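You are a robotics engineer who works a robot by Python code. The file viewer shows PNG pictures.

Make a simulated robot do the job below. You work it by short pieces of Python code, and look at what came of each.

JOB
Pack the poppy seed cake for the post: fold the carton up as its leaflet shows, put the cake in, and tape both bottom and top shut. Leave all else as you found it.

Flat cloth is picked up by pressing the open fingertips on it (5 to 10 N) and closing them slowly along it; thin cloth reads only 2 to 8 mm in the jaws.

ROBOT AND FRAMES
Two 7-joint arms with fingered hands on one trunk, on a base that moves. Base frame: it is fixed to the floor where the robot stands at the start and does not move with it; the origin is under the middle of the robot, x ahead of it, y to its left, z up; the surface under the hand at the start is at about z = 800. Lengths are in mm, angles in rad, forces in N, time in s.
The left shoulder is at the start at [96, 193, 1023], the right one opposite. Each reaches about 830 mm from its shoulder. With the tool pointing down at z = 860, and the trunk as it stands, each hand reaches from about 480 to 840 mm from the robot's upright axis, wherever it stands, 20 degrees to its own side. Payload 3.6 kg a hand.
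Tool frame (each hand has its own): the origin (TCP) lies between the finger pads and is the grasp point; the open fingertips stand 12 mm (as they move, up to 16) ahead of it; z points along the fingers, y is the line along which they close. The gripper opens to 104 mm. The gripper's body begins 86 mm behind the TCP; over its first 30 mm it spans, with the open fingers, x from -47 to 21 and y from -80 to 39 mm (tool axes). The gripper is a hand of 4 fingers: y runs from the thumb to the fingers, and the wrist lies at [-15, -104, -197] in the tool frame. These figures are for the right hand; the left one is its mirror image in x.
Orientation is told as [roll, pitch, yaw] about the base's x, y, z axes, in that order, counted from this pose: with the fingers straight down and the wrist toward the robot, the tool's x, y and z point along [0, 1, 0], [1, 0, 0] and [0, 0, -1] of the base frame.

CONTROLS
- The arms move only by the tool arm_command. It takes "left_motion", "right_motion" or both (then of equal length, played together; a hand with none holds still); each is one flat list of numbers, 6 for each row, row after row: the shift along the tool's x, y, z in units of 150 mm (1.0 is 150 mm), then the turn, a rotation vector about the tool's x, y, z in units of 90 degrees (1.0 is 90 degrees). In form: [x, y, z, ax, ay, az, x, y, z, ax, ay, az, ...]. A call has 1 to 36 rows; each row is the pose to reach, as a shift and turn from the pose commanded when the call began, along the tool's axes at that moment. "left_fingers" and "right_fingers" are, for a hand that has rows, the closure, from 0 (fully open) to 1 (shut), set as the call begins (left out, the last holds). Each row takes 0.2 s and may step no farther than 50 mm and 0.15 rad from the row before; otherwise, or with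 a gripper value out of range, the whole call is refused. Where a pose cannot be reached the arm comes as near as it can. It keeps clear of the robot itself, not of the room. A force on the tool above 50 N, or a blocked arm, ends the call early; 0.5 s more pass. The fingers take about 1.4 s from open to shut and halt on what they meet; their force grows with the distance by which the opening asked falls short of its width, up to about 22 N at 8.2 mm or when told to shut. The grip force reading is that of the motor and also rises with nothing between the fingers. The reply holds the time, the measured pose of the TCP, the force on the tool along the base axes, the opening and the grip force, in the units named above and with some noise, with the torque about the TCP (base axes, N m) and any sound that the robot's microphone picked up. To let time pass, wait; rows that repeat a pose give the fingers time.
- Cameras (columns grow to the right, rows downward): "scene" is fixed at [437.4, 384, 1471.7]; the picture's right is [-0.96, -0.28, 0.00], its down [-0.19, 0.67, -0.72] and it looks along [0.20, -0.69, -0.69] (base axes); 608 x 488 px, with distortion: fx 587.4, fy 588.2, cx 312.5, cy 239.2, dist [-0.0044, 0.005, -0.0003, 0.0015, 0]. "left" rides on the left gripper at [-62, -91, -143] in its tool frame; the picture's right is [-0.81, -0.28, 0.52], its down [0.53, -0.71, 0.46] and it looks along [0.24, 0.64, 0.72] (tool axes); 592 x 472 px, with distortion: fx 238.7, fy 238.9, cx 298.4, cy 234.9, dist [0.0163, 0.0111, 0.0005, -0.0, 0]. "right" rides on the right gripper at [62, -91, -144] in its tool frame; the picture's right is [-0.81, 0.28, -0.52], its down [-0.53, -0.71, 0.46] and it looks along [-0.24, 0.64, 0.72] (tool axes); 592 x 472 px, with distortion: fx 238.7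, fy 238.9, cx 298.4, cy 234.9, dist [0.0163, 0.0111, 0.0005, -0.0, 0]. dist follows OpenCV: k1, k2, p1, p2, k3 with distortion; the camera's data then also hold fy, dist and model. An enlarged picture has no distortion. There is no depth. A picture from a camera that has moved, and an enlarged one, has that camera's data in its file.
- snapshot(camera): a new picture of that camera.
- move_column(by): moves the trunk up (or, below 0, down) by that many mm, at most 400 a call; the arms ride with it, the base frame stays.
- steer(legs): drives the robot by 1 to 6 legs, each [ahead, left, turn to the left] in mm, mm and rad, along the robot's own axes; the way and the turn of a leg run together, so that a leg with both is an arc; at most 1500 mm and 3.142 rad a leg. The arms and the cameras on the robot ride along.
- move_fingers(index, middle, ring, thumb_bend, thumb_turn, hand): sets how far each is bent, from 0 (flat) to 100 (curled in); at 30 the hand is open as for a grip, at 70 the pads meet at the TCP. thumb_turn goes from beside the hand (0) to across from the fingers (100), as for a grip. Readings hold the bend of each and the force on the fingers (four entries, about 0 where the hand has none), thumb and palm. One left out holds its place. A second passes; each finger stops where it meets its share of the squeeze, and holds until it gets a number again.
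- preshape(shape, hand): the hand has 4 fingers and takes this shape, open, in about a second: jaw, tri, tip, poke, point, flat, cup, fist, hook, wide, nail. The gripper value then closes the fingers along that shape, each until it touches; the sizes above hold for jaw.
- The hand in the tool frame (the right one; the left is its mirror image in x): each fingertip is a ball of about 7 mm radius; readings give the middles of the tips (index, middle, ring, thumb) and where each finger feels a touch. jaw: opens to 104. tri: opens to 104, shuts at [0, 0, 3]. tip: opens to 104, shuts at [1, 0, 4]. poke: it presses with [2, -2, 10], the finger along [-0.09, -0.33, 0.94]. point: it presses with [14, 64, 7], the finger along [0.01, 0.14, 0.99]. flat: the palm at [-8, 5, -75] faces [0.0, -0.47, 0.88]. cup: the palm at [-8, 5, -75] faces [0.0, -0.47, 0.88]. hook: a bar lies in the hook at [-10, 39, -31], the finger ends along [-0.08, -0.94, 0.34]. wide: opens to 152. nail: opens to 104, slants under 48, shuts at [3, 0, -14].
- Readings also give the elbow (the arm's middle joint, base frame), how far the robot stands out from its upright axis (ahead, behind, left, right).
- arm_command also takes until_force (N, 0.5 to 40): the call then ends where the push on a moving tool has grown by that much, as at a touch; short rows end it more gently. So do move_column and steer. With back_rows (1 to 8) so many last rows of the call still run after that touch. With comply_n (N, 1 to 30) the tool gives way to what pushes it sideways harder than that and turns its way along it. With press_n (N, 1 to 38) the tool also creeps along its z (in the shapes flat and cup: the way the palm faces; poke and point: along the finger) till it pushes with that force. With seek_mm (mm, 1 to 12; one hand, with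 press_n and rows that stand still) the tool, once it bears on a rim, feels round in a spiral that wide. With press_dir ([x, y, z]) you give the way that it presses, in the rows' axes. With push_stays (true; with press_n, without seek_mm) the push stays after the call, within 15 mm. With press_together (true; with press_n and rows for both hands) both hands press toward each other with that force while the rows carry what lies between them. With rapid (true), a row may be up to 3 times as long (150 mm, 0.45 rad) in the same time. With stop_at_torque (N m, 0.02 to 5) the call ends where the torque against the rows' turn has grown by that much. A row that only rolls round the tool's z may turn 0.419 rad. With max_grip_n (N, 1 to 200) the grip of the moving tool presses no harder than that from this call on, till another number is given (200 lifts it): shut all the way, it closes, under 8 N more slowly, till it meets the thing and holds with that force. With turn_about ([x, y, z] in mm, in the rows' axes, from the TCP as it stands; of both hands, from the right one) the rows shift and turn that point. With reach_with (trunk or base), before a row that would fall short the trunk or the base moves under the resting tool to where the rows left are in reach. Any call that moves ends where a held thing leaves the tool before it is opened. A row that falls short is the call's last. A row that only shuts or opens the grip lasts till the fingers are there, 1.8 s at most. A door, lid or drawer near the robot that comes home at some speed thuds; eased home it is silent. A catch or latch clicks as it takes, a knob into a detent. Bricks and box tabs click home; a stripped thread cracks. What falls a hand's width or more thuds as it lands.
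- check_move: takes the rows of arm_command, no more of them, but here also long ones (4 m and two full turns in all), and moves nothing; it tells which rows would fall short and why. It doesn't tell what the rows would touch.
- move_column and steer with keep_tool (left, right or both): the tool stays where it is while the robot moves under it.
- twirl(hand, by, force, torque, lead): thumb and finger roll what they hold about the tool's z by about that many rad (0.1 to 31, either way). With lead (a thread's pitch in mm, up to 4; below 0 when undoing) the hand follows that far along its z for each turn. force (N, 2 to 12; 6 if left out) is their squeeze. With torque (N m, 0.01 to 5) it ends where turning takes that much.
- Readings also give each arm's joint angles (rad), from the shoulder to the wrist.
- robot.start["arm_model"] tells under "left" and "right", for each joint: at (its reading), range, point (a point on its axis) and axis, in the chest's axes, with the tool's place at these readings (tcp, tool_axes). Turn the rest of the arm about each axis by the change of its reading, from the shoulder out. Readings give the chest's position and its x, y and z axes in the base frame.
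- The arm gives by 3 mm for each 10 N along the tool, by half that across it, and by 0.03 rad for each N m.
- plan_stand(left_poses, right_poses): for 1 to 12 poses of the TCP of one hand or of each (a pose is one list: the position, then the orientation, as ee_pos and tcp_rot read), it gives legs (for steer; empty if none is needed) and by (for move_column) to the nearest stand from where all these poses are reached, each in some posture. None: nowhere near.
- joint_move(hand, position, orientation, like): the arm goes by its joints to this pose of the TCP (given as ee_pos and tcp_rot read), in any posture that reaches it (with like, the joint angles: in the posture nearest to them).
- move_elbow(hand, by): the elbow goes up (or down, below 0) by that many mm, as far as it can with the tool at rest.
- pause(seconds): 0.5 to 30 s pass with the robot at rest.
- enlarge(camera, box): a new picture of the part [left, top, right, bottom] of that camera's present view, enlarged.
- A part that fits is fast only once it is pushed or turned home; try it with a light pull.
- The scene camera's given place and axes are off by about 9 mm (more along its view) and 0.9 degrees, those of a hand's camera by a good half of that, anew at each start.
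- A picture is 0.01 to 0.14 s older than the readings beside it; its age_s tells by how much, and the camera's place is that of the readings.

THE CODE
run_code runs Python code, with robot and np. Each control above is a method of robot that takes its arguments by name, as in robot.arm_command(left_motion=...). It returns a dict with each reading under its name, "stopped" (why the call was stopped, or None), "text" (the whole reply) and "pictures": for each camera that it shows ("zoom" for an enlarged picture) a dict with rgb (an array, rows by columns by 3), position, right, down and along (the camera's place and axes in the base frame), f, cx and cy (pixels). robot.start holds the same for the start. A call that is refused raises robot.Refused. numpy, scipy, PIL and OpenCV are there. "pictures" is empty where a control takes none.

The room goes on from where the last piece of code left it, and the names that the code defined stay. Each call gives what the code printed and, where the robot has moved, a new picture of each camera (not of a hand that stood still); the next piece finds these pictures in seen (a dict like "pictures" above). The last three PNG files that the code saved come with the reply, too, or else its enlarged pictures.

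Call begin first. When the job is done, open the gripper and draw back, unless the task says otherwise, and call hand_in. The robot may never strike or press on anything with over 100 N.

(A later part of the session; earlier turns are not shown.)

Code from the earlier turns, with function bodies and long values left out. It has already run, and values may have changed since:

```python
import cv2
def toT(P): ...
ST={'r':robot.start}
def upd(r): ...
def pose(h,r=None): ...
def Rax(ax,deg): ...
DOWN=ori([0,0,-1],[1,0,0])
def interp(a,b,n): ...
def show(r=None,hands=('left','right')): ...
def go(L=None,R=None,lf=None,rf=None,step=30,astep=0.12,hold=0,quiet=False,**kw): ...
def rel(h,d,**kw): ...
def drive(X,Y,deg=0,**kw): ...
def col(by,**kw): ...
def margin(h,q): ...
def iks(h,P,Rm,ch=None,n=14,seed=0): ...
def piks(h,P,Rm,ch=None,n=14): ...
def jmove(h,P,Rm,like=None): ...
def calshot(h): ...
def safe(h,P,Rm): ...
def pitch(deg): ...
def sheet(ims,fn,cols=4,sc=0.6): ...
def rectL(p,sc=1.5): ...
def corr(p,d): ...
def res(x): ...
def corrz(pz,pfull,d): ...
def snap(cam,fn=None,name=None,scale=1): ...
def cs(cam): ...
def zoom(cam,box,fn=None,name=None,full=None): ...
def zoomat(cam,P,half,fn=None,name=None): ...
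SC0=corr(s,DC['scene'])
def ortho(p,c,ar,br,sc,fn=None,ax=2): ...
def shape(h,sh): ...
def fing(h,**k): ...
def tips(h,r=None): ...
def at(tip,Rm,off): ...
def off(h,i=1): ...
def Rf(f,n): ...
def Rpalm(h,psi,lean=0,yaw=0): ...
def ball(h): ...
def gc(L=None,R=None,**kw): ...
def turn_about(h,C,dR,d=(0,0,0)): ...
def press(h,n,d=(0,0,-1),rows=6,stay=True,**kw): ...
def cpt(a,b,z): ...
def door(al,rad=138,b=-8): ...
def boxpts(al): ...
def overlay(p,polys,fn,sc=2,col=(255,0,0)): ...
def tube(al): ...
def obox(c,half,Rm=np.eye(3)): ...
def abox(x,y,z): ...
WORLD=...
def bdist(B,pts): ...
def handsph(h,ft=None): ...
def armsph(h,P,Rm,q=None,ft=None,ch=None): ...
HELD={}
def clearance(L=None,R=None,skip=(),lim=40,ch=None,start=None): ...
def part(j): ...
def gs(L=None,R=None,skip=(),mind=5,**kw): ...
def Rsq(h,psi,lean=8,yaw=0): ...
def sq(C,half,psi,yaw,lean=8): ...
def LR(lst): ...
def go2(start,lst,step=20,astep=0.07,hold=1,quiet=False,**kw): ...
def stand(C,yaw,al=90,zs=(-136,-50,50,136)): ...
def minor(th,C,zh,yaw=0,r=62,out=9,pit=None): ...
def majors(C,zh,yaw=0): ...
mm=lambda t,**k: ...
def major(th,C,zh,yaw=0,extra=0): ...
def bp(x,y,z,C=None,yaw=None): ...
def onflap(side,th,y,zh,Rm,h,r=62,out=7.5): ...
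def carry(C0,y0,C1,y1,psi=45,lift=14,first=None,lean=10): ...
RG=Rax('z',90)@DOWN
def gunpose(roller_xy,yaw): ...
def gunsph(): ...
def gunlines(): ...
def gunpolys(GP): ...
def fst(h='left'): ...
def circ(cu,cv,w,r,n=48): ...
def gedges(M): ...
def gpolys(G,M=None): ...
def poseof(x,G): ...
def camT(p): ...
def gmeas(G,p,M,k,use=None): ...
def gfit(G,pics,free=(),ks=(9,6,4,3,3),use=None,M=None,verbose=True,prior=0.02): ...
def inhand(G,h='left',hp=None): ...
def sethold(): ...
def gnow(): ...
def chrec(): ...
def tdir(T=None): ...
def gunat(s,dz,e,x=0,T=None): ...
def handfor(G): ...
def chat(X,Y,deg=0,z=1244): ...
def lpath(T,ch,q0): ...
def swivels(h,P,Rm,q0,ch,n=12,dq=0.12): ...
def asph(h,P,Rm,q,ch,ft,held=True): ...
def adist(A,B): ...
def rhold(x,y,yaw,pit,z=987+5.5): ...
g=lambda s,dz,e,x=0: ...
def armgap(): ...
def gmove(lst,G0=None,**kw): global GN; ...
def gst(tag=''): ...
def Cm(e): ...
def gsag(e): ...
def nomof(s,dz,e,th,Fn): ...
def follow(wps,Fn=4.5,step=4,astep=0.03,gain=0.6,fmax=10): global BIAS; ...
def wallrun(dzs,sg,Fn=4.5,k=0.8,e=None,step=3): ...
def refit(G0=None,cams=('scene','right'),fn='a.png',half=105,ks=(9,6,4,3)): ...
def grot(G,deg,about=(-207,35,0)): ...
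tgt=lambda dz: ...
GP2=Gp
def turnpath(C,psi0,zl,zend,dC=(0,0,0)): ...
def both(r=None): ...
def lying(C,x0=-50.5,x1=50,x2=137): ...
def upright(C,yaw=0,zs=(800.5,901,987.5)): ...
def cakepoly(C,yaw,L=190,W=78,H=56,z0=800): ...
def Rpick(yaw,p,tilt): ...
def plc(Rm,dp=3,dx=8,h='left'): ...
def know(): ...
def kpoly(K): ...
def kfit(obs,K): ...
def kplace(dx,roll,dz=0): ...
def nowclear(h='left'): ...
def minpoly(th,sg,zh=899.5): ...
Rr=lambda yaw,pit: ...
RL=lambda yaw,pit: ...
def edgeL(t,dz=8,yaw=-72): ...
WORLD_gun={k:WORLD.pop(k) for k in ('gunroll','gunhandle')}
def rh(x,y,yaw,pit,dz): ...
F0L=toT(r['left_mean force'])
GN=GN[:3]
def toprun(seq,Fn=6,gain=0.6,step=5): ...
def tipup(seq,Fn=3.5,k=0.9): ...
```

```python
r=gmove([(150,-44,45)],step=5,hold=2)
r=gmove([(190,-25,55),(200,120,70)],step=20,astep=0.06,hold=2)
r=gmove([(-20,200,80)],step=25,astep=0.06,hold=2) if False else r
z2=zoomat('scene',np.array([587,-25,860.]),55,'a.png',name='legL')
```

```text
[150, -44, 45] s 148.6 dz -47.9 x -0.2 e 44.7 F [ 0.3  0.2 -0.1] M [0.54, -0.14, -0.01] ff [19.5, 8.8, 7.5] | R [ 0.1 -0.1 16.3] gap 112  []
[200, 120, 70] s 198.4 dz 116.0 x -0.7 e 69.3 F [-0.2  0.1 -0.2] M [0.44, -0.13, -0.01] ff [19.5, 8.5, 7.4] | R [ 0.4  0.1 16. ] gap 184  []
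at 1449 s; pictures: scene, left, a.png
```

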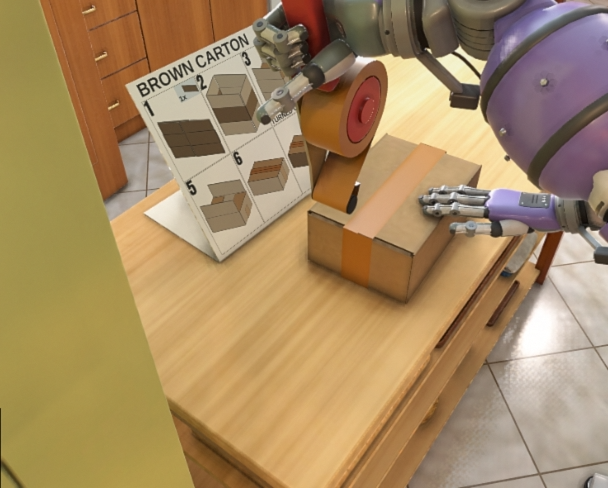

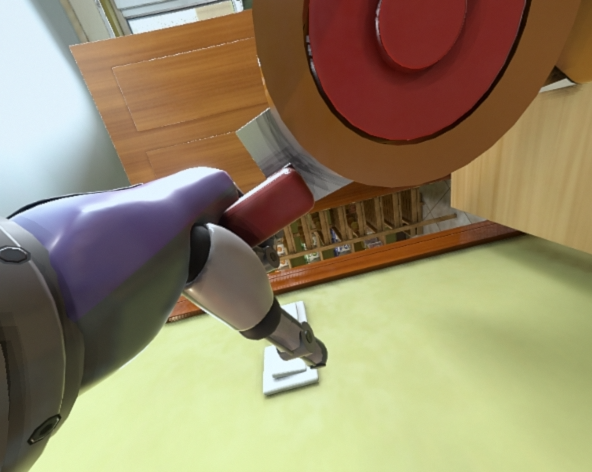

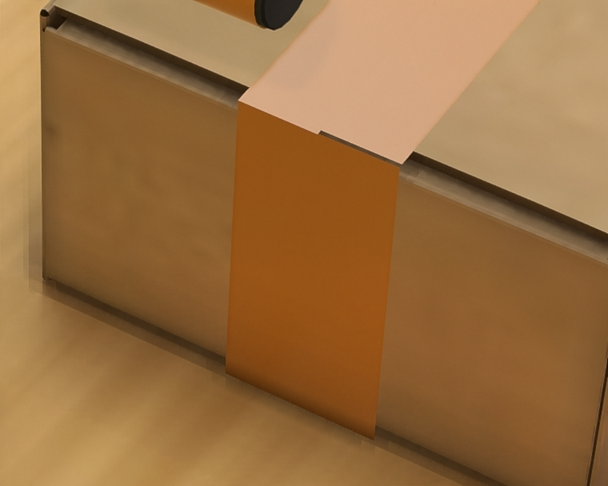

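```python
r=rel('right',[0,0,20],step=4,hold=1,quiet=True); print([l for l in r['text'].split('\n') if 'heard' in l])
r=gs(R=[(pose('right')[0]+[-10,-60,100],None),(np.array([530,-540,1020.]),Rax('z',55)@DOWN)],skip=('carton',),step=25,hold=1)
print([l for l in r['text'].split('\n') if 'heard' in l])
zr=zoomat('right',np.array([598,-277,860.]),70,'a.png',name='legR'); z2=zoomat('scene',np.array([592,-150,880.]),115,'b.png')
```

```text
[]
clear: all > 40
R P [ 531.7 -538.4 1019.5] z [  -2.    1. -100.] y [57. 82. -0.] F [ 1.   0.5 -0.2] gap 0.0 g 0.2 ff [0.0, 0.0, 0.0, 0.0, 0.0, 0.0] elb [ 282. -734. 1039.]
[]
at 1455 s; pictures: scene, right, a.png, b.png
```

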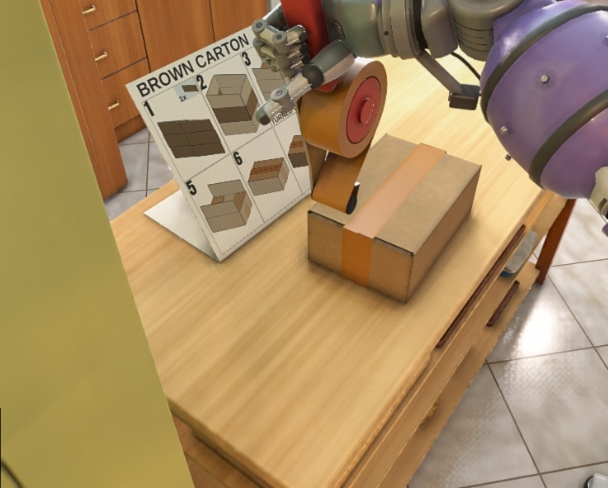

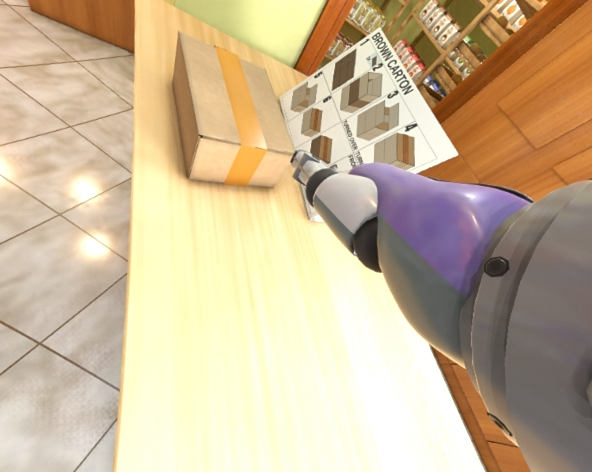

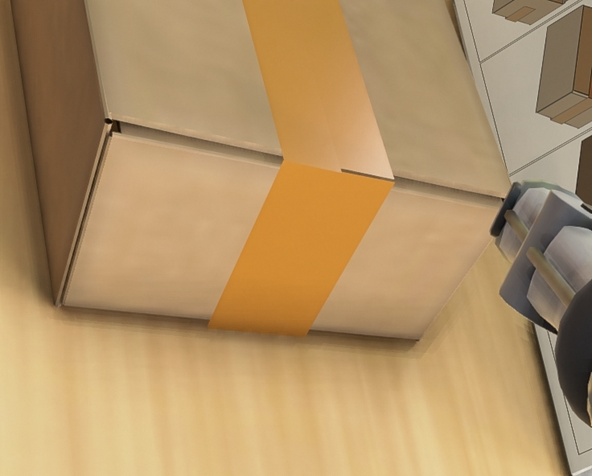

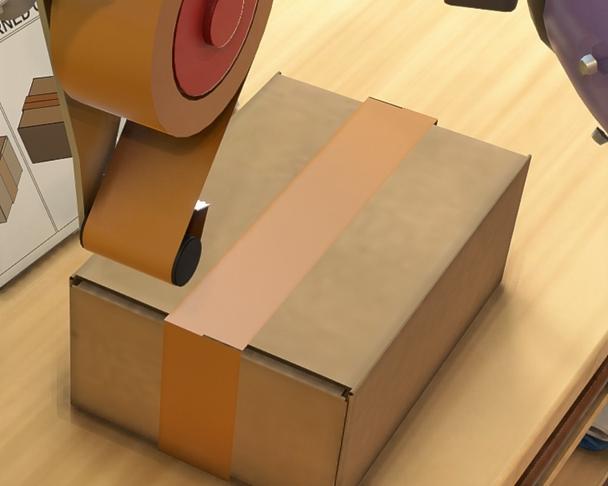

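```python
r=gs(R=[(np.array([530,-480,930.]),Rax('z',55)@DOWN)],step=25,hold=1)
zr=zoomat('right',bp(0,-125.5,852),42); z2=zoomat('scene',bp(0,125.5,852),50)
def enh(p,k=3):
    a=p['rgb'].astype(float); m=cv2.GaussianBlur(a,(0,0),25); return np.clip(m+(cv2.GaussianBlur(a,(0,0),1.2)-m)*k,0,255).astype(np.uint8)
sheet([zr['rgb'],enh(zr),z2['rgb'],enh(z2)],'a.png',cols=2,sc=1.3)
```

```text
clear: all > 40
R P [ 529.6 -481.9  928. ] z [   0.   -1. -100.] y [57. 82. -0.] F [-0.3 -0.1  0.1] gap 0.0 g 0.1 ff [0.0, 0.0, 0.0, 0.1, 0.0, 0.0] elb [ 268. -722.  995.]
at 1457 s; pictures: scene, right, a.png
```

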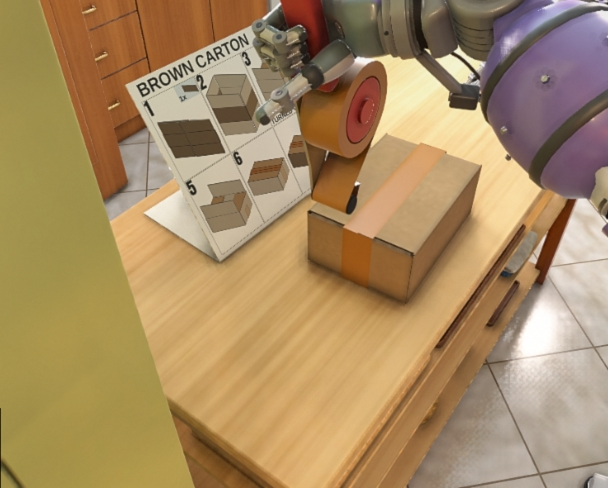

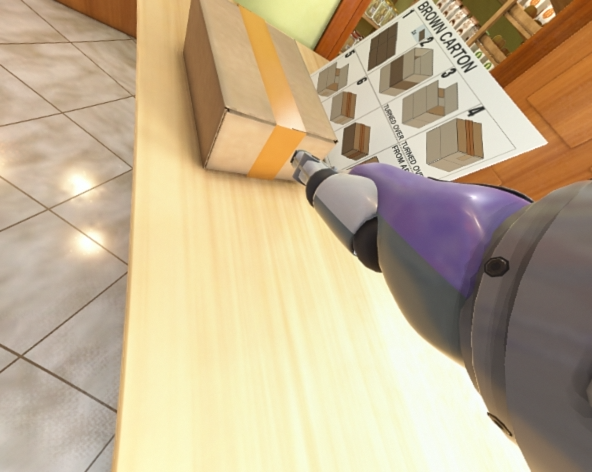

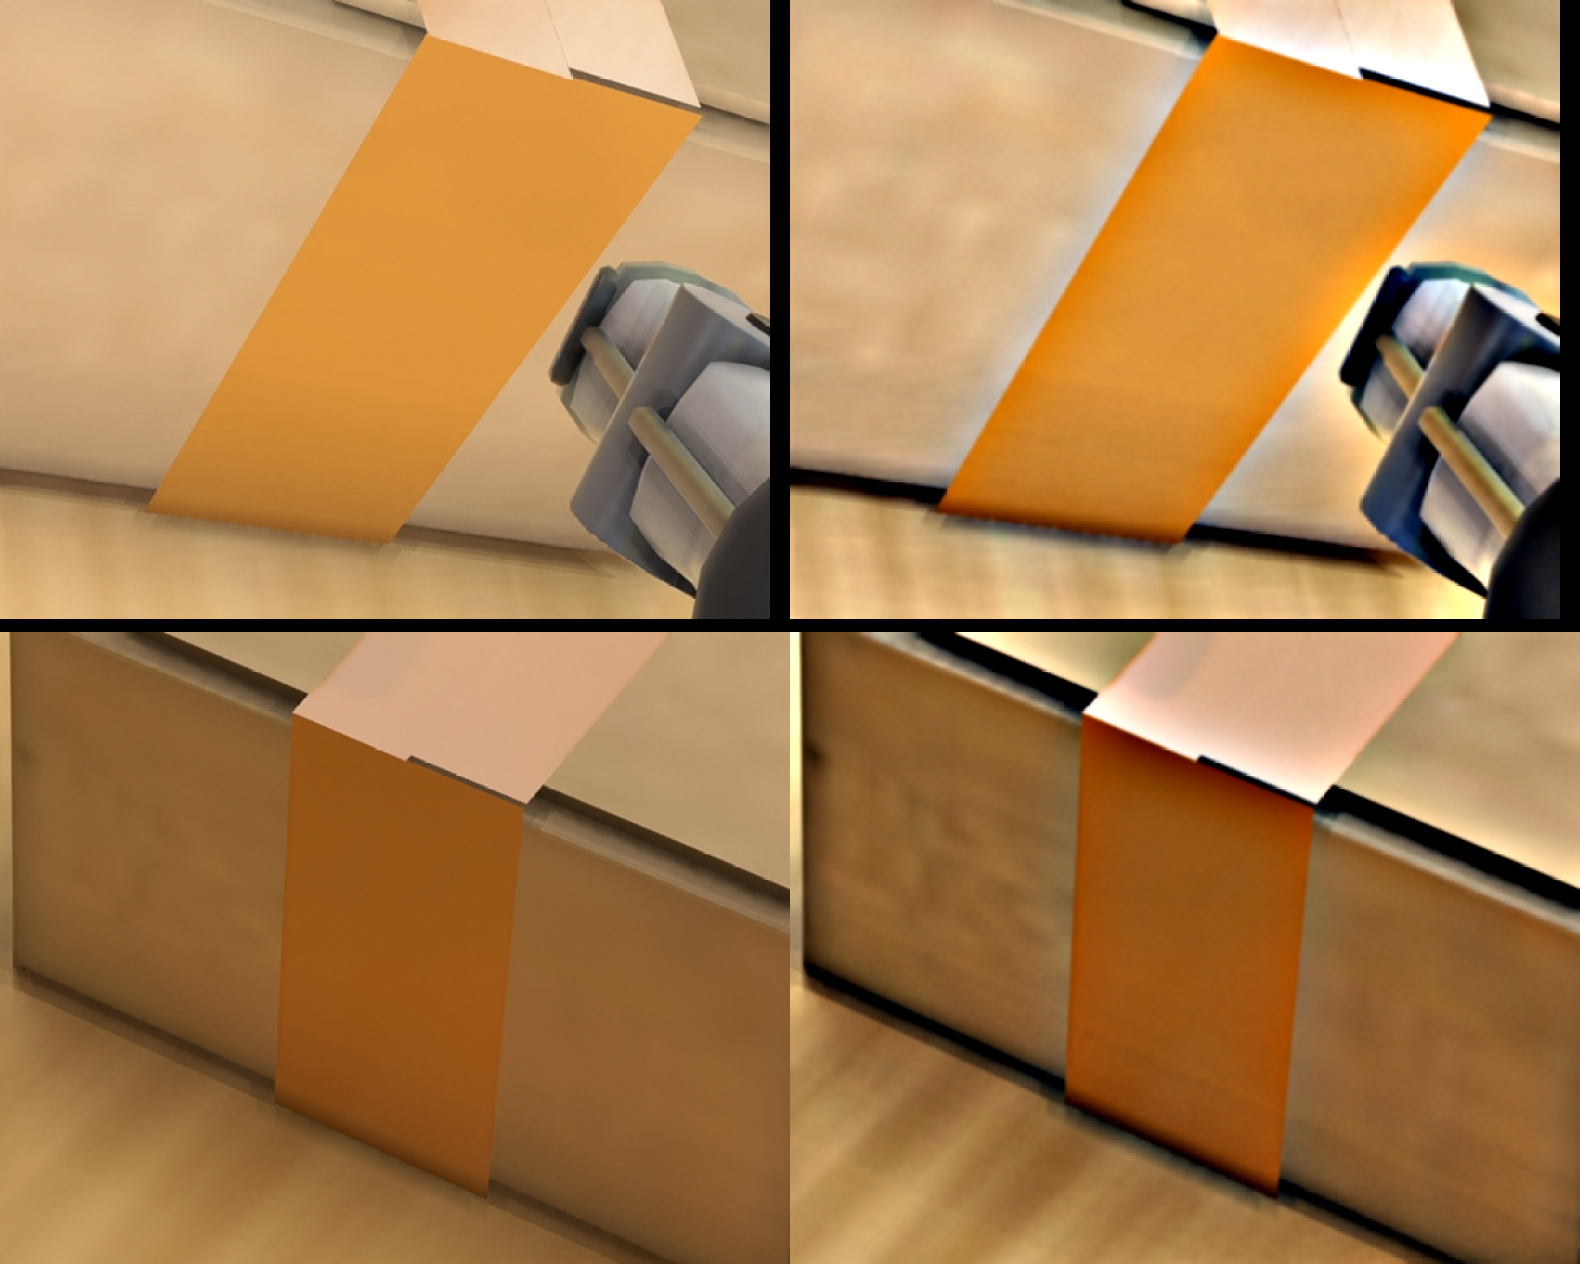

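```python
RO=Rax('z',50)@DOWN
r=gs(R=[(np.array([520,-540,1056.]),RO)],step=30,astep=0.1)
shape('right','jaw')
r=col(90); show(r)
r=gs(L=handfor((np.array([545,-117,1085.]),Rax('z',5)@gunat(0,0,70)[1])),step=30,astep=0.1)
r=drive(-67,-591,0); show(r); print(gnow()[0]); fst()
```

```text
clear: all > 40
R P [ 521.5 -538.8 1056. ] z [  -0.   -0. -100.] y [65. 76. -0.] F [-0.5  0.6 -0.2] gap 0.0 g 0.1 ff [0.0, 0.0, 0.0, 0.1, 0.0, 0.1] elb [ 287. -739. 1055.]
base T [  -0.6 -322.8] heading rel 7.7 chest [  30.4 -321.4 1250.9] trunk [-470.0, 67.0] out [693.0, 260.0, 497.0, 520.0]
L P [ 620.7  146.5 1290. ] z [ 48.  78. -39.] y [ 87. -49.   8.] F [ 0.1  0.4 -4.3] gap 60.1 g 31.8 ff [19.4, 8.2, 6.9, 0.1, 6.2, 23.3] elb [ 203.  127. 1224.]
R P [ 521.6 -540.4 1146.1] z [  -0.    0. -100.] y [65. 76. -0.] F [0.6 0.  0.9] gap 97.7 g 0.1 ff [0.0, 0.0, 0.0, 0.0, 0.0, 0.0] elb [ 270. -734. 1157.]
clear: all > 40
L P [ 567.4  -17.9 1277.1] z [ 40.  83. -40.] y [ 91. -40.   8.] F [-0.5  0.  -4.5] gap 60.0 g 31.7 ff [19.0, 8.1, 6.7, 0.1, 5.9, 23.6] elb [ 260.   76. 1216.]
  off target left 6.2 mm 0.3 deg
base T [ -69.3 -591.8] heading rel 0.2 chest [ -36.6 -591.4 1250.6] trunk [-470.0, 67.0] out [620.0, 260.0, 437.0, 520.0]
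L P [ 535.6 -361.  1276.4] z [ 51.  77. -40.] y [ 85. -52.   8.] F [ 0.6 -0.6 -2.9] gap 60.0 g 31.7 ff [19.0, 8.1, 6.8, 0.0, 5.8, 23.9] elb [ 240. -225. 1213.]
R P [ 423.5 -871.7 1146. ] z [  -0.    0. -100.] y [74. 67. -0.] F [0.3 1.  0.4] gap 97.7 g 0.0 ff [0.1, 0.1, 0.1, 0.0, 0.0, 0.0] elb [  150. -1032.  1156.]
[ 499.2 -457.8 1090.8]
left bend [99.0, 100.0, 99.0, 33.0, 100.0] ff [19.0, 8.1, 6.8, 0.0, 5.8, 23.9] F [0.3, -0.8, -2.9] M [0.37, -0.3, 0.04] t 1467.4
   tips [[-3.6, -5.6, -57.5], [10.6, -8.4, -58.4], [24.7, -13.0, -62.4], [0.8, -51.0, 3.7]] [('left_touch', [[-3.9, -4.3, -60.3], [8.7, -5.8, -62.0], [24.7, -11.3, -64.8], [-7.7, -21.0, -70.3]])]
at 1467 s; pictures: scene, right, left
```

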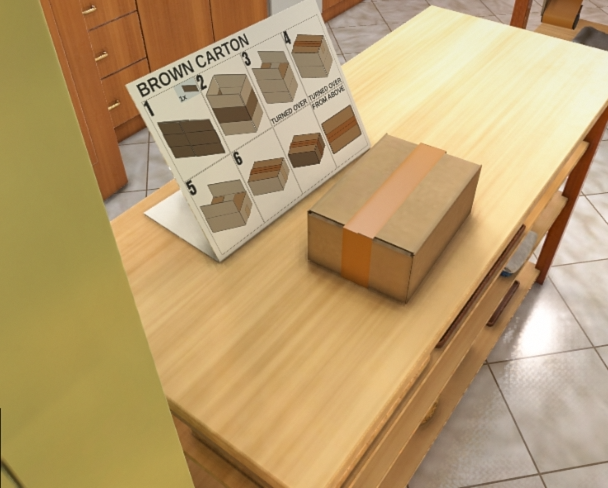

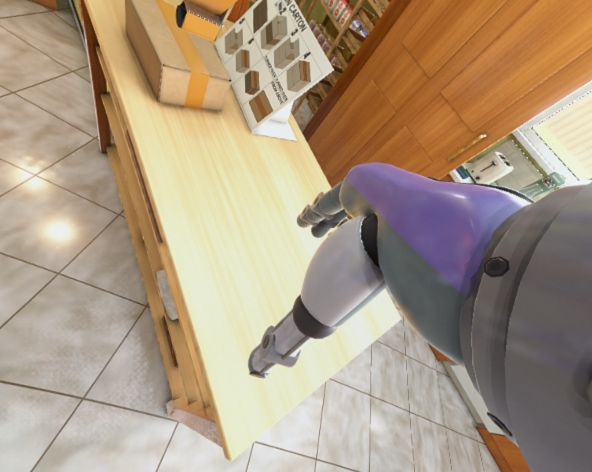

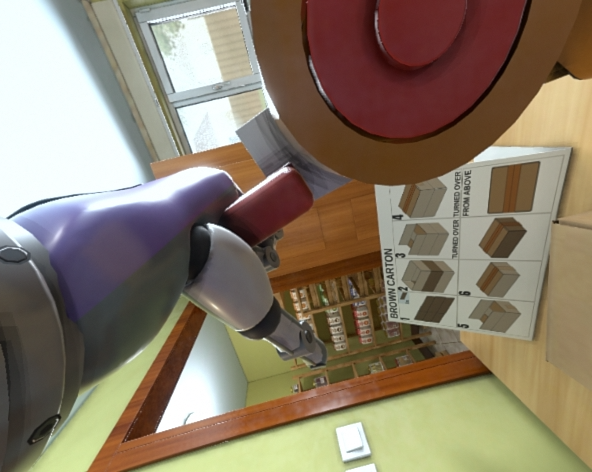

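```python
b=handfor((GP2[0]+[0,0,200],GP2[1])); a=pose('left'); mid=interp(a,b,2)[0]; mid=(mid[0]+[0,0,20],mid[1])
r=gs(L=[mid,b],step=20,astep=0.1,hold=1); print(r['left_joint angles'])
r=col(-132); show(r); fst()
G0=gnow(); G0=(G0[0]+[0,0,-5],G0[1])
Gf=refit(G0,ks=(16,12,9,6,4,3))
print(np.round(Gf[1],3).tolist())
```

```text
clear: all > 40
L P [ 402.5 -561.8  992.4] z [  7. -86. -51.] y [ 12.  52. -85.] F [-0.   0.4 -4. ] gap 59.8 g 37.0 ff [27.7, 8.7, 9.9, 0.0, 5.0, 22.3] elb [ 209. -194. 1174.]
[1.613, 0.78, -1.382, 1.936, 1.395, -1.21, 2.655]
base T [ -69.4 -592.2] heading rel 0.2 chest [  -4.3 -590.8 1116. ] trunk [-338.0, 199.0] out [564.0, 276.0, 444.0, 533.0]
L P [ 401.4 -562.   861.7] z [  8. -85. -51.] y [ 13.  52. -84.] F [ 0.8 -0.  -3.9] gap 59.9 g 37.2 ff [27.9, 8.8, 10.0, 0.0, 5.5, 22.8] elb [ 208. -224.  939.]
R P [ 421.2 -873.3 1015.9] z [   0.   -0. -100.] y [74. 67.  0.] F [-0.  -1.1  0.1] gap 97.7 g 0.1 ff [0.1, 0.0, 0.1, 0.1, 0.1, 0.0] elb [  162. -1047.  1018.]
left bend [99.0, 100.0, 99.0, 33.0, 100.0] ff [27.9, 8.8, 10.0, 0.0, 5.5, 22.8] F [0.7, -0.3, -3.9] M [-0.13, 0.49, 0.0] t 1478.9
   tips [[-5.1, -7.4, -57.3], [10.4, -8.6, -57.4], [24.2, -11.6, -60.9], [1.3, -50.7, 3.9]] [('left_touch', [[-11.2, 20.7, -70.1], [8.9, -5.2, -60.5], [24.3, -8.9, -64.1], [-7.4, -20.3, -69.3]])]
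n [163, 158, 64] med 0.4 {}
G [ 612.7 -545.5  891.5] dev from GH: rot(uvw) [-0.7  2.3  0.5] pos [ 3.1 -1.3 -8.7]
[[0.999, 0.031, 0.036], [-0.031, 0.999, 0.009], [-0.036, -0.01, 0.999]]
at 1480 s; pictures: scene, right, left, a.png
```

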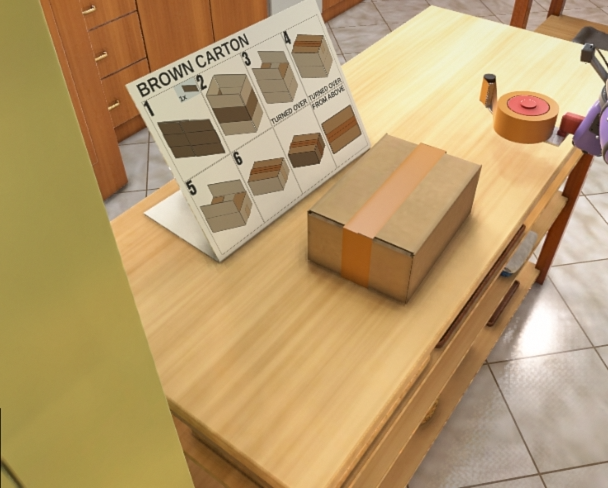

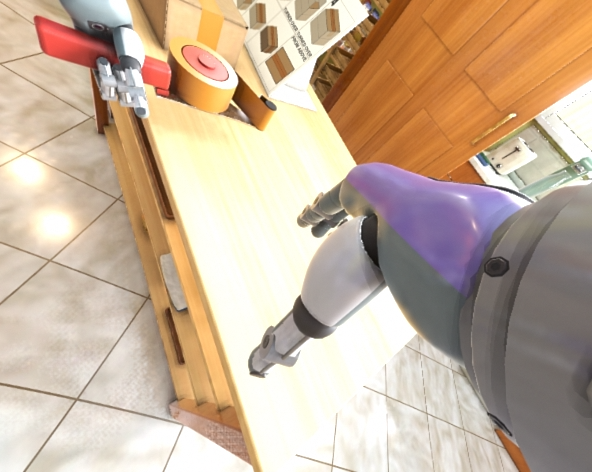

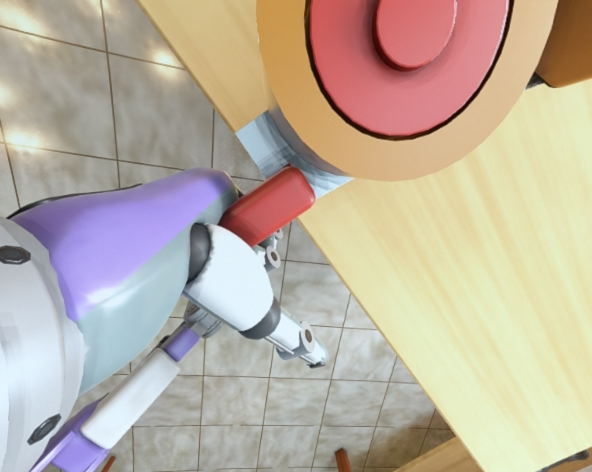

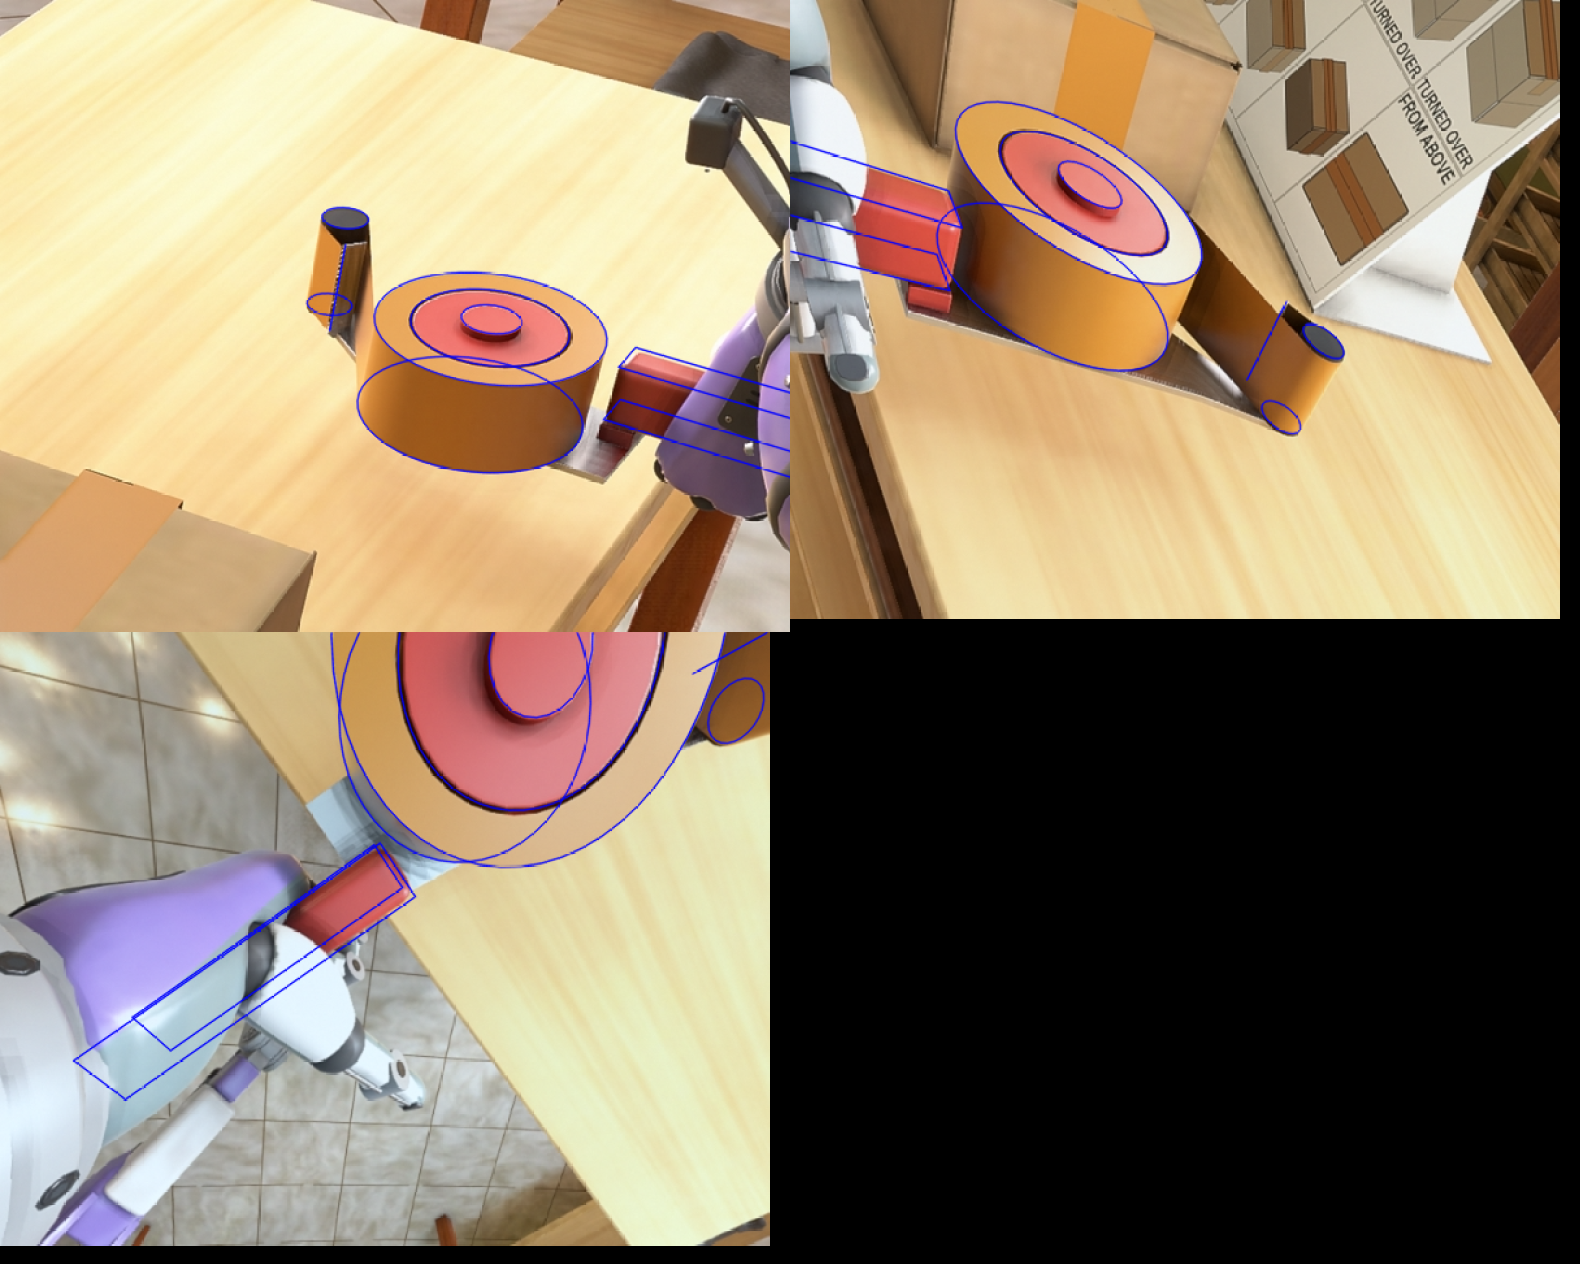

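```python
GH=inhand(Gf); sethold()
Rt=GP2[1]@Rax('y',1.2)
tgt=lambda dz: handfor((np.array([613,-547,828.5+dz]),Rt))
r=go(L=tgt(14),step=10,astep=0.04,hold=2); fst(); print(tips('left'))
r=go(L=tgt(-6),step=1.5,hold=3,until_force=4); fst(); print(gnow()[0], toT(r.get('left_mean force',r['left_force'])))
z=zoomat('right',np.array([480,-520,830.]),150,'a.png')
```

```text
L P [ 401.5 -561.5  807.6] z [  7. -85. -52.] y [ 15.  52. -84.] F [ 0.   0.8 -4.7] gap 59.9 g 37.2 ff [28.1, 8.8, 10.0, 0.0, 5.3, 22.8] elb [ 192. -220.  923.]
left bend [99.0, 100.0, 99.0, 33.0, 100.0] ff [28.1, 8.8, 10.0, 0.0, 5.3, 22.8] F [0.3, 0.7, -4.7] M [-0.15, 0.46, 0.04] t 1483.4
   tips [[-5.1, -7.4, -57.3], [10.4, -8.6, -57.4], [24.2, -11.6, -60.9], [1.3, -50.7, 3.9]] [('left_touch', [[-10.9, 20.8, -70.1], [9.1, -4.1, -60.9], [23.5, -8.9, -63.5], [-6.3, -20.5, -70.0]])]
[[ 401.4 -516.7  844.4]
 [ 385.9 -517.   843. ]
 [ 371.6 -515.3  845.1]
 [ 393.  -591.4  847.9]]
L P [ 402.3 -560.7  791.6] z [  8. -85. -52.] y [ 16.  52. -84.] F [ 0.3 -1.7 -3.4] gap 59.8 g 36.7 ff [24.7, 8.1, 10.8, 0.0, 6.5, 23.8] elb [ 185. -222.  917.]
STOPPED: stopped in row 15 (left hand): the force on the tool changed by as much as was asked; the commanded pose now lies on the row's line, as far along as the tool got
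left bend [99.0, 100.0, 99.0, 33.0, 100.0] ff [24.7, 8.1, 10.8, 0.0, 6.5, 23.8] F [-0.3, -1.7, -3.4] M [-0.16, 0.2, -0.02] t 1486.9
   tips [[-5.7, -6.9, -56.4], [10.3, -6.6, -57.4], [25.0, -11.6, -61.2], [1.3, -50.7, 3.9]] [('left_touch', [[-10.6, 21.0, -69.4], [10.0, -5.6, -61.3], [25.0, -9.3, -65.2], [-6.6, -20.1, -69.9]])]
[ 613.  -548.   826.7] [-1.3 -0.5  0.2]
at 1487 s; pictures: scene, left, a.png
```

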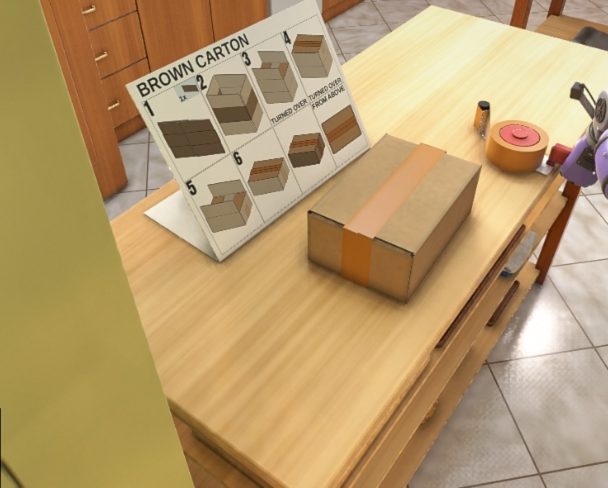

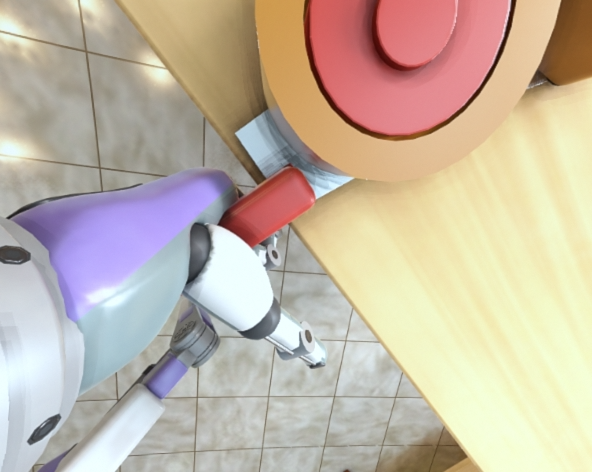

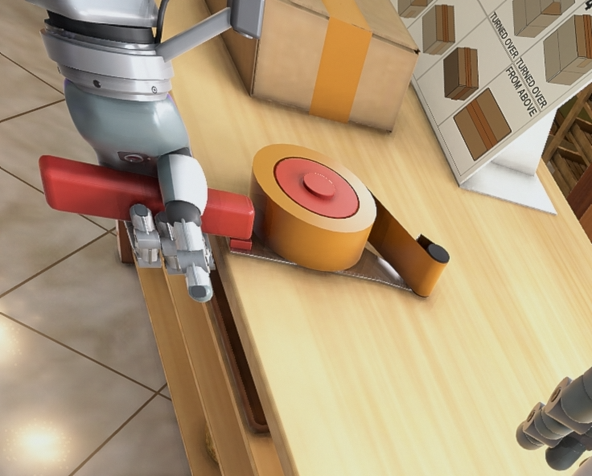

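```python
for i in range(3):
    r=rel('left',[0,0,-1.8],step=1.5,hold=3,quiet=True); F=toT(r['left_mean force']); print(F,toT(r['left_moment']),pose('left')[0])
    if F[2]>-0.9: break
r=upd(robot.move_fingers(thumb_bend=5,thumb_turn=100,hand='left')); fst()
r=upd(robot.move_fingers(index=80,middle=80,ring=80,hand='left')); fst()
r=upd(robot.move_fingers(index=30,middle=30,ring=30,hand='left')); fst()
r=rel('left',[0,0,2],step=1.5,hold=1,quiet=True)
for i in range(4):
    r=upd(robot.move_fingers(index=30,middle=30,ring=30,thumb_bend=5,thumb_turn=100,hand='left')); print(r['left_bend'],r['left_finger forces'])
    if max(r['left_bend'][:3])<36 and r['left_bend'][3]<15: break
z=zoomat('right',np.array([480,-520,830.]),150,'a.png')
```

```text
[ 0.9 -0.4  1.1] [-0.   0.2 -0.1] [ 401.  -559.2  792. ]
left bend [99.0, 100.0, 99.0, 23.0, 93.0] ff [20.7, 8.2, 11.6, 0.0, 0.0, 26.5] F [0.1, -1.5, 2.1] M [0.15, 0.11, -0.12] t 1491.4
   tips [[-5.0, -6.7, -57.1], [10.3, -8.2, -57.0], [24.1, -12.2, -61.8], [-6.3, -70.6, -3.3]] [('left_touch', [[-5.3, -5.0, -60.8], [8.8, -4.8, -61.1], [23.8, -10.1, -64.8], None])]
left bend [93.0, 89.0, 89.0, 17.0, 94.0] ff [0.2, 0.0, 0.0, 0.0, 0.4, 0.3] F [0.0, 0.7, 0.2] M [-0.01, 0.01, -0.03] t 1492.7
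   tips [[-5.0, -14.3, -46.5], [8.9, -8.2, -37.7], [24.3, -13.0, -42.9], [-6.6, -72.4, -2.7]] [('left_touch', [None, None, None, [-8.2, -22.7, -69.2]])]
left bend [71.0, 47.0, 53.0, 7.0, 93.0] ff [0.0, 0.0, 0.0, 0.1, 0.4, 0.7] F [0.5, -0.1, 0.0] M [-0.02, 0.01, 0.0] t 1494.8
   tips [[-4.5, 16.9, -7.5], [11.2, 38.6, -1.0], [26.9, 32.3, -4.8], [-10.0, -71.4, -4.0]] [('left_touch', [None, None, None, [-8.6, -22.1, -69.4]])]
[43.0, 30.0, 30.0, 18.0, 96.0] [0.1, 0.0, 0.1, 0.0, 0.0, 0.3]
[36.0, 30.0, 30.0, 0.0, 96.0] [0.1, 0.0, 0.0, 0.0, 0.0, 0.3]
[32.0, 30.0, 30.0, 0.0, 97.0] [0.0, 0.1, 0.0, 0.0, 0.1, 0.3]
at 1500 s; pictures: scene, left, a.png
```

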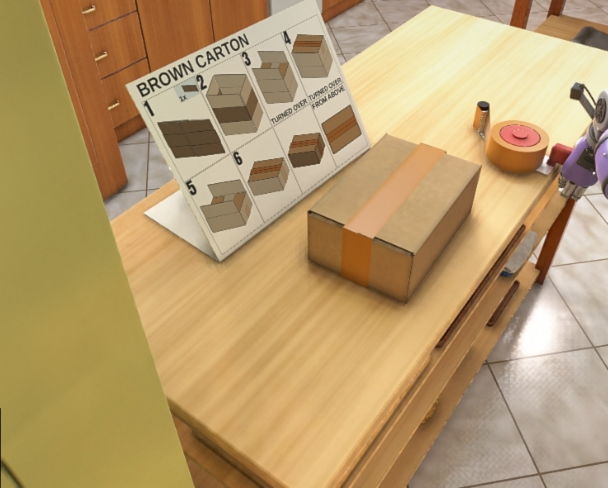

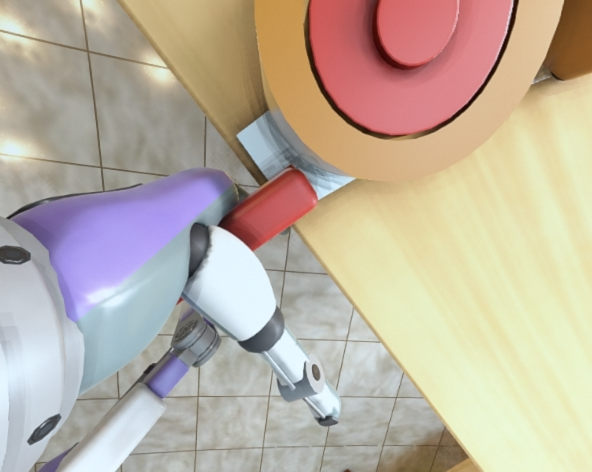

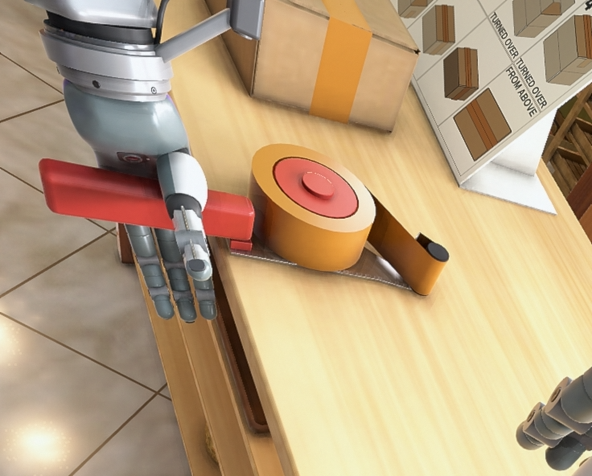

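```python
HELD.pop('left',None)
P,Rm=pose('left')
r=go(L=(P-Rm[:,2]*20+[-4,0,0],Rm),step=5,quiet=True)
WORLD.update(WORLD_gun)
r=gs(L=[(P-Rm[:,2]*95+[-12,0,0],Rm),(P-Rm[:,2]*95+[-20,0,130],Rm)],skip=('gunhandle',),step=20)
r=gs(L=[(np.array([450,-330,1060.]),Rax('z',-40)@DOWN)],step=25,astep=0.1)
shape('left','jaw')
G,_=gfit(GP2,[zoomat(c,GP2[0]+[-120,30,0],110) for c in ('scene','right','left')],ks=(12,9,6,4,3))
GP3=G; print(GP3[0],np.degrees(np.arctan2(G[1][1,0],G[1][0,0])),np.round(G[1],3).tolist())
WORLD['gunroll']=obox(G[0]+G[1]@[-85,45,0],np.array([100,72,29.]),G[1]); WORLD['gunhandle']=obox(G[0]+G[1]@[-230,35,0],np.array([66,11,15.]),G[1])
# the gun's pose in the start picture
print(SC0.keys())
Gh0=(np.array([945,-580.3,830.]),np.eye(3))
overlay(SC0,gpolys(Gh0),'a.png',sc=2,col=(0,0,255));
```

```text
clear: {('left', 'table'): (13, 1, 'finger'), ('left', 'gunroll'): (14, 1, 'finger')}
L P [ 375.4 -477.1  971.7] z [  8. -85. -52.] y [ 16.  53. -84.] F [-1.3 -0.4 -0.8] gap 117.3 g 0.0 ff [0.0, 0.0, 0.0, 0.0, 0.0, 0.0] elb [ 189. -162. 1011.]
clear: all > 40
L P [ 449.  -331.5 1060. ] z [  -0.   -0. -100.] y [ 77. -64.   0.] F [-0.6 -0.7 -0.1] gap 119.1 g 0.0 ff [0.0, 0.0, 0.0, 0.0, 0.0, 0.0] elb [ 193. -147. 1061.]
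n [163, 157, 157] med 0.27 {}
[ 612.9 -544.   830.2] -1.534049795662178 [[1.0, 0.027, -0.001], [-0.027, 1.0, 0.003], [0.001, -0.003, 1.0]]
dict_keys(['position', 'right', 'down', 'along', 'f', 'cx', 'cy', 'fy', 'dist', 'model', 'age_s', 'rgb'])
at 1513 s; pictures: scene, left, a.png
```

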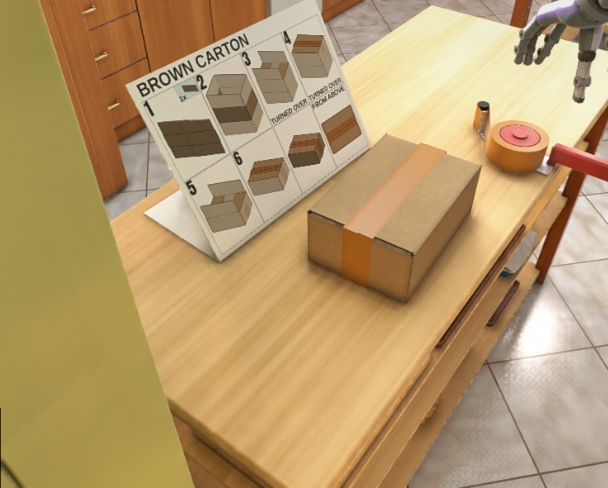

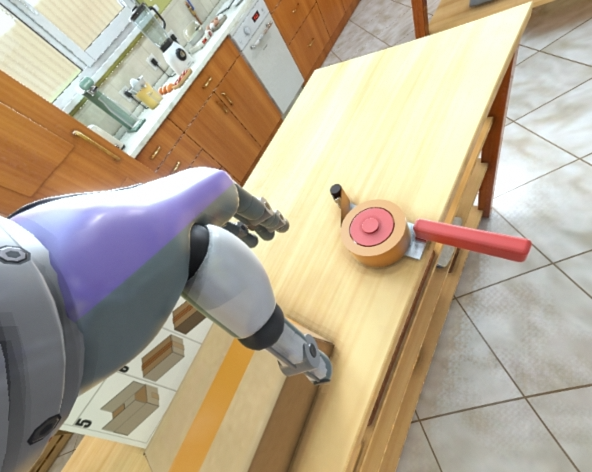

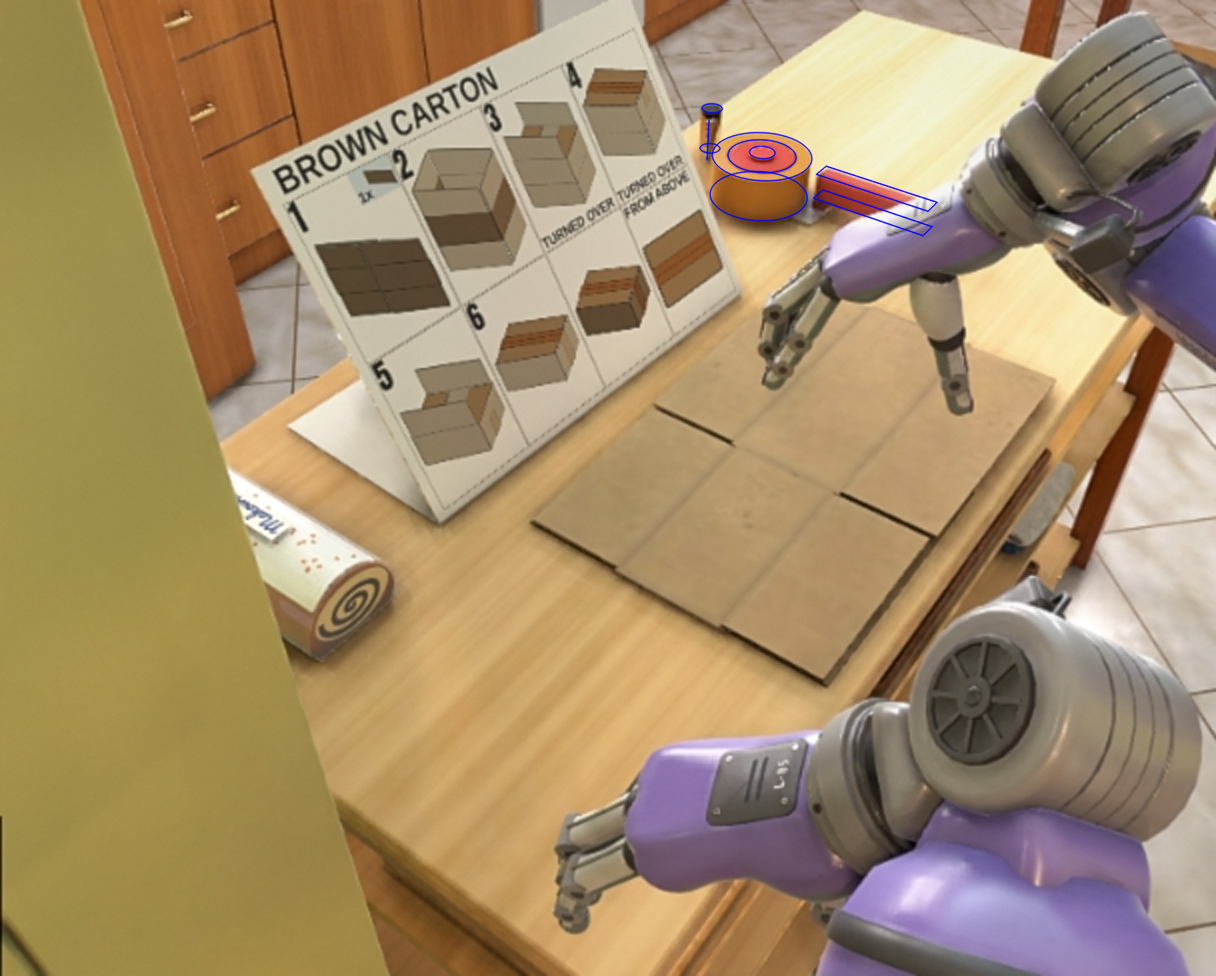

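```python
r=drive(-50,-400,0); show(r)
G=GP3; yw=np.degrees(np.arctan2(G[1][1,0],G[1][0,0]))
Ph=G[0]+G[1]@[-215,35,0]; Ph[2]=829.5; Rh=Rax('z',yw)@RG; print(Ph)
r=gs(R=[(np.array([450,-640,1010.]),Rax('z',45)@DOWN),(Ph+[0,0,75],Rh)],step=20,astep=0.1,hold=1,rf=0.25); print(r['right_joint angles'])
clearance(R=[(Ph,Rh)]); print(tips('right'))
zoomat('left',Ph+[30,0,20],90,'a.png')
```

```text
base T [ -51.4 -397.1] heading rel 0.3 chest [  15.7 -395.3 1115.8] trunk [-338.0, 198.0] out [596.0, 276.0, 520.0, 533.0]
L P [ 468.  -133.7 1057.9] z [  -0.   -1. -100.] y [ 77. -64.   0.] F [-0.8 -0.2  0.1] gap 96.9 g 0.1 ff [0.0, 0.0, 0.0, 0.0, 0.1, 0.0] elb [ 211.   50. 1062.]
R P [ 441.1 -676.6 1013.9] z [  -0.   -0. -100.] y [74. 67. -0.] F [-0.9  0.1 -1. ] gap 97.7 g 0.0 ff [0.0, 0.0, 0.0, 0.0, 0.0, 0.0] elb [ 178. -852. 1017.]
[ 398.9 -503.2  829.5]
clear: {('right', 'gunroll'): (38, 2, 'finger')}
R P [ 398.7 -502.7  905.2] z [  -0.   -0. -100.] y [  3. 100.  -0.] F [ 0.  -0.1 -0.1] gap 77.2 g 0.1 ff [0.1, 0.0, 0.0, 0.1, 0.0, 0.0] elb [ 230. -775.  946.]
[1.353, 0.688, -0.532, 1.981, 1.532, -1.649, -0.557]
clear: {('right', 'table'): (22, 1, 'finger'), ('right', 'gunroll'): (-8, 1, 'finger'), ('right', 'gunhandle'): (23, 1, 'thumb')}
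[[ 393.5 -456.3  901.3]
 [ 410.5 -457.   901.1]
 [ 427.6 -456.5  904.9]
 [ 397.7 -549.4  902.3]]
at 1521 s; pictures: scene, right, left, a.png
```

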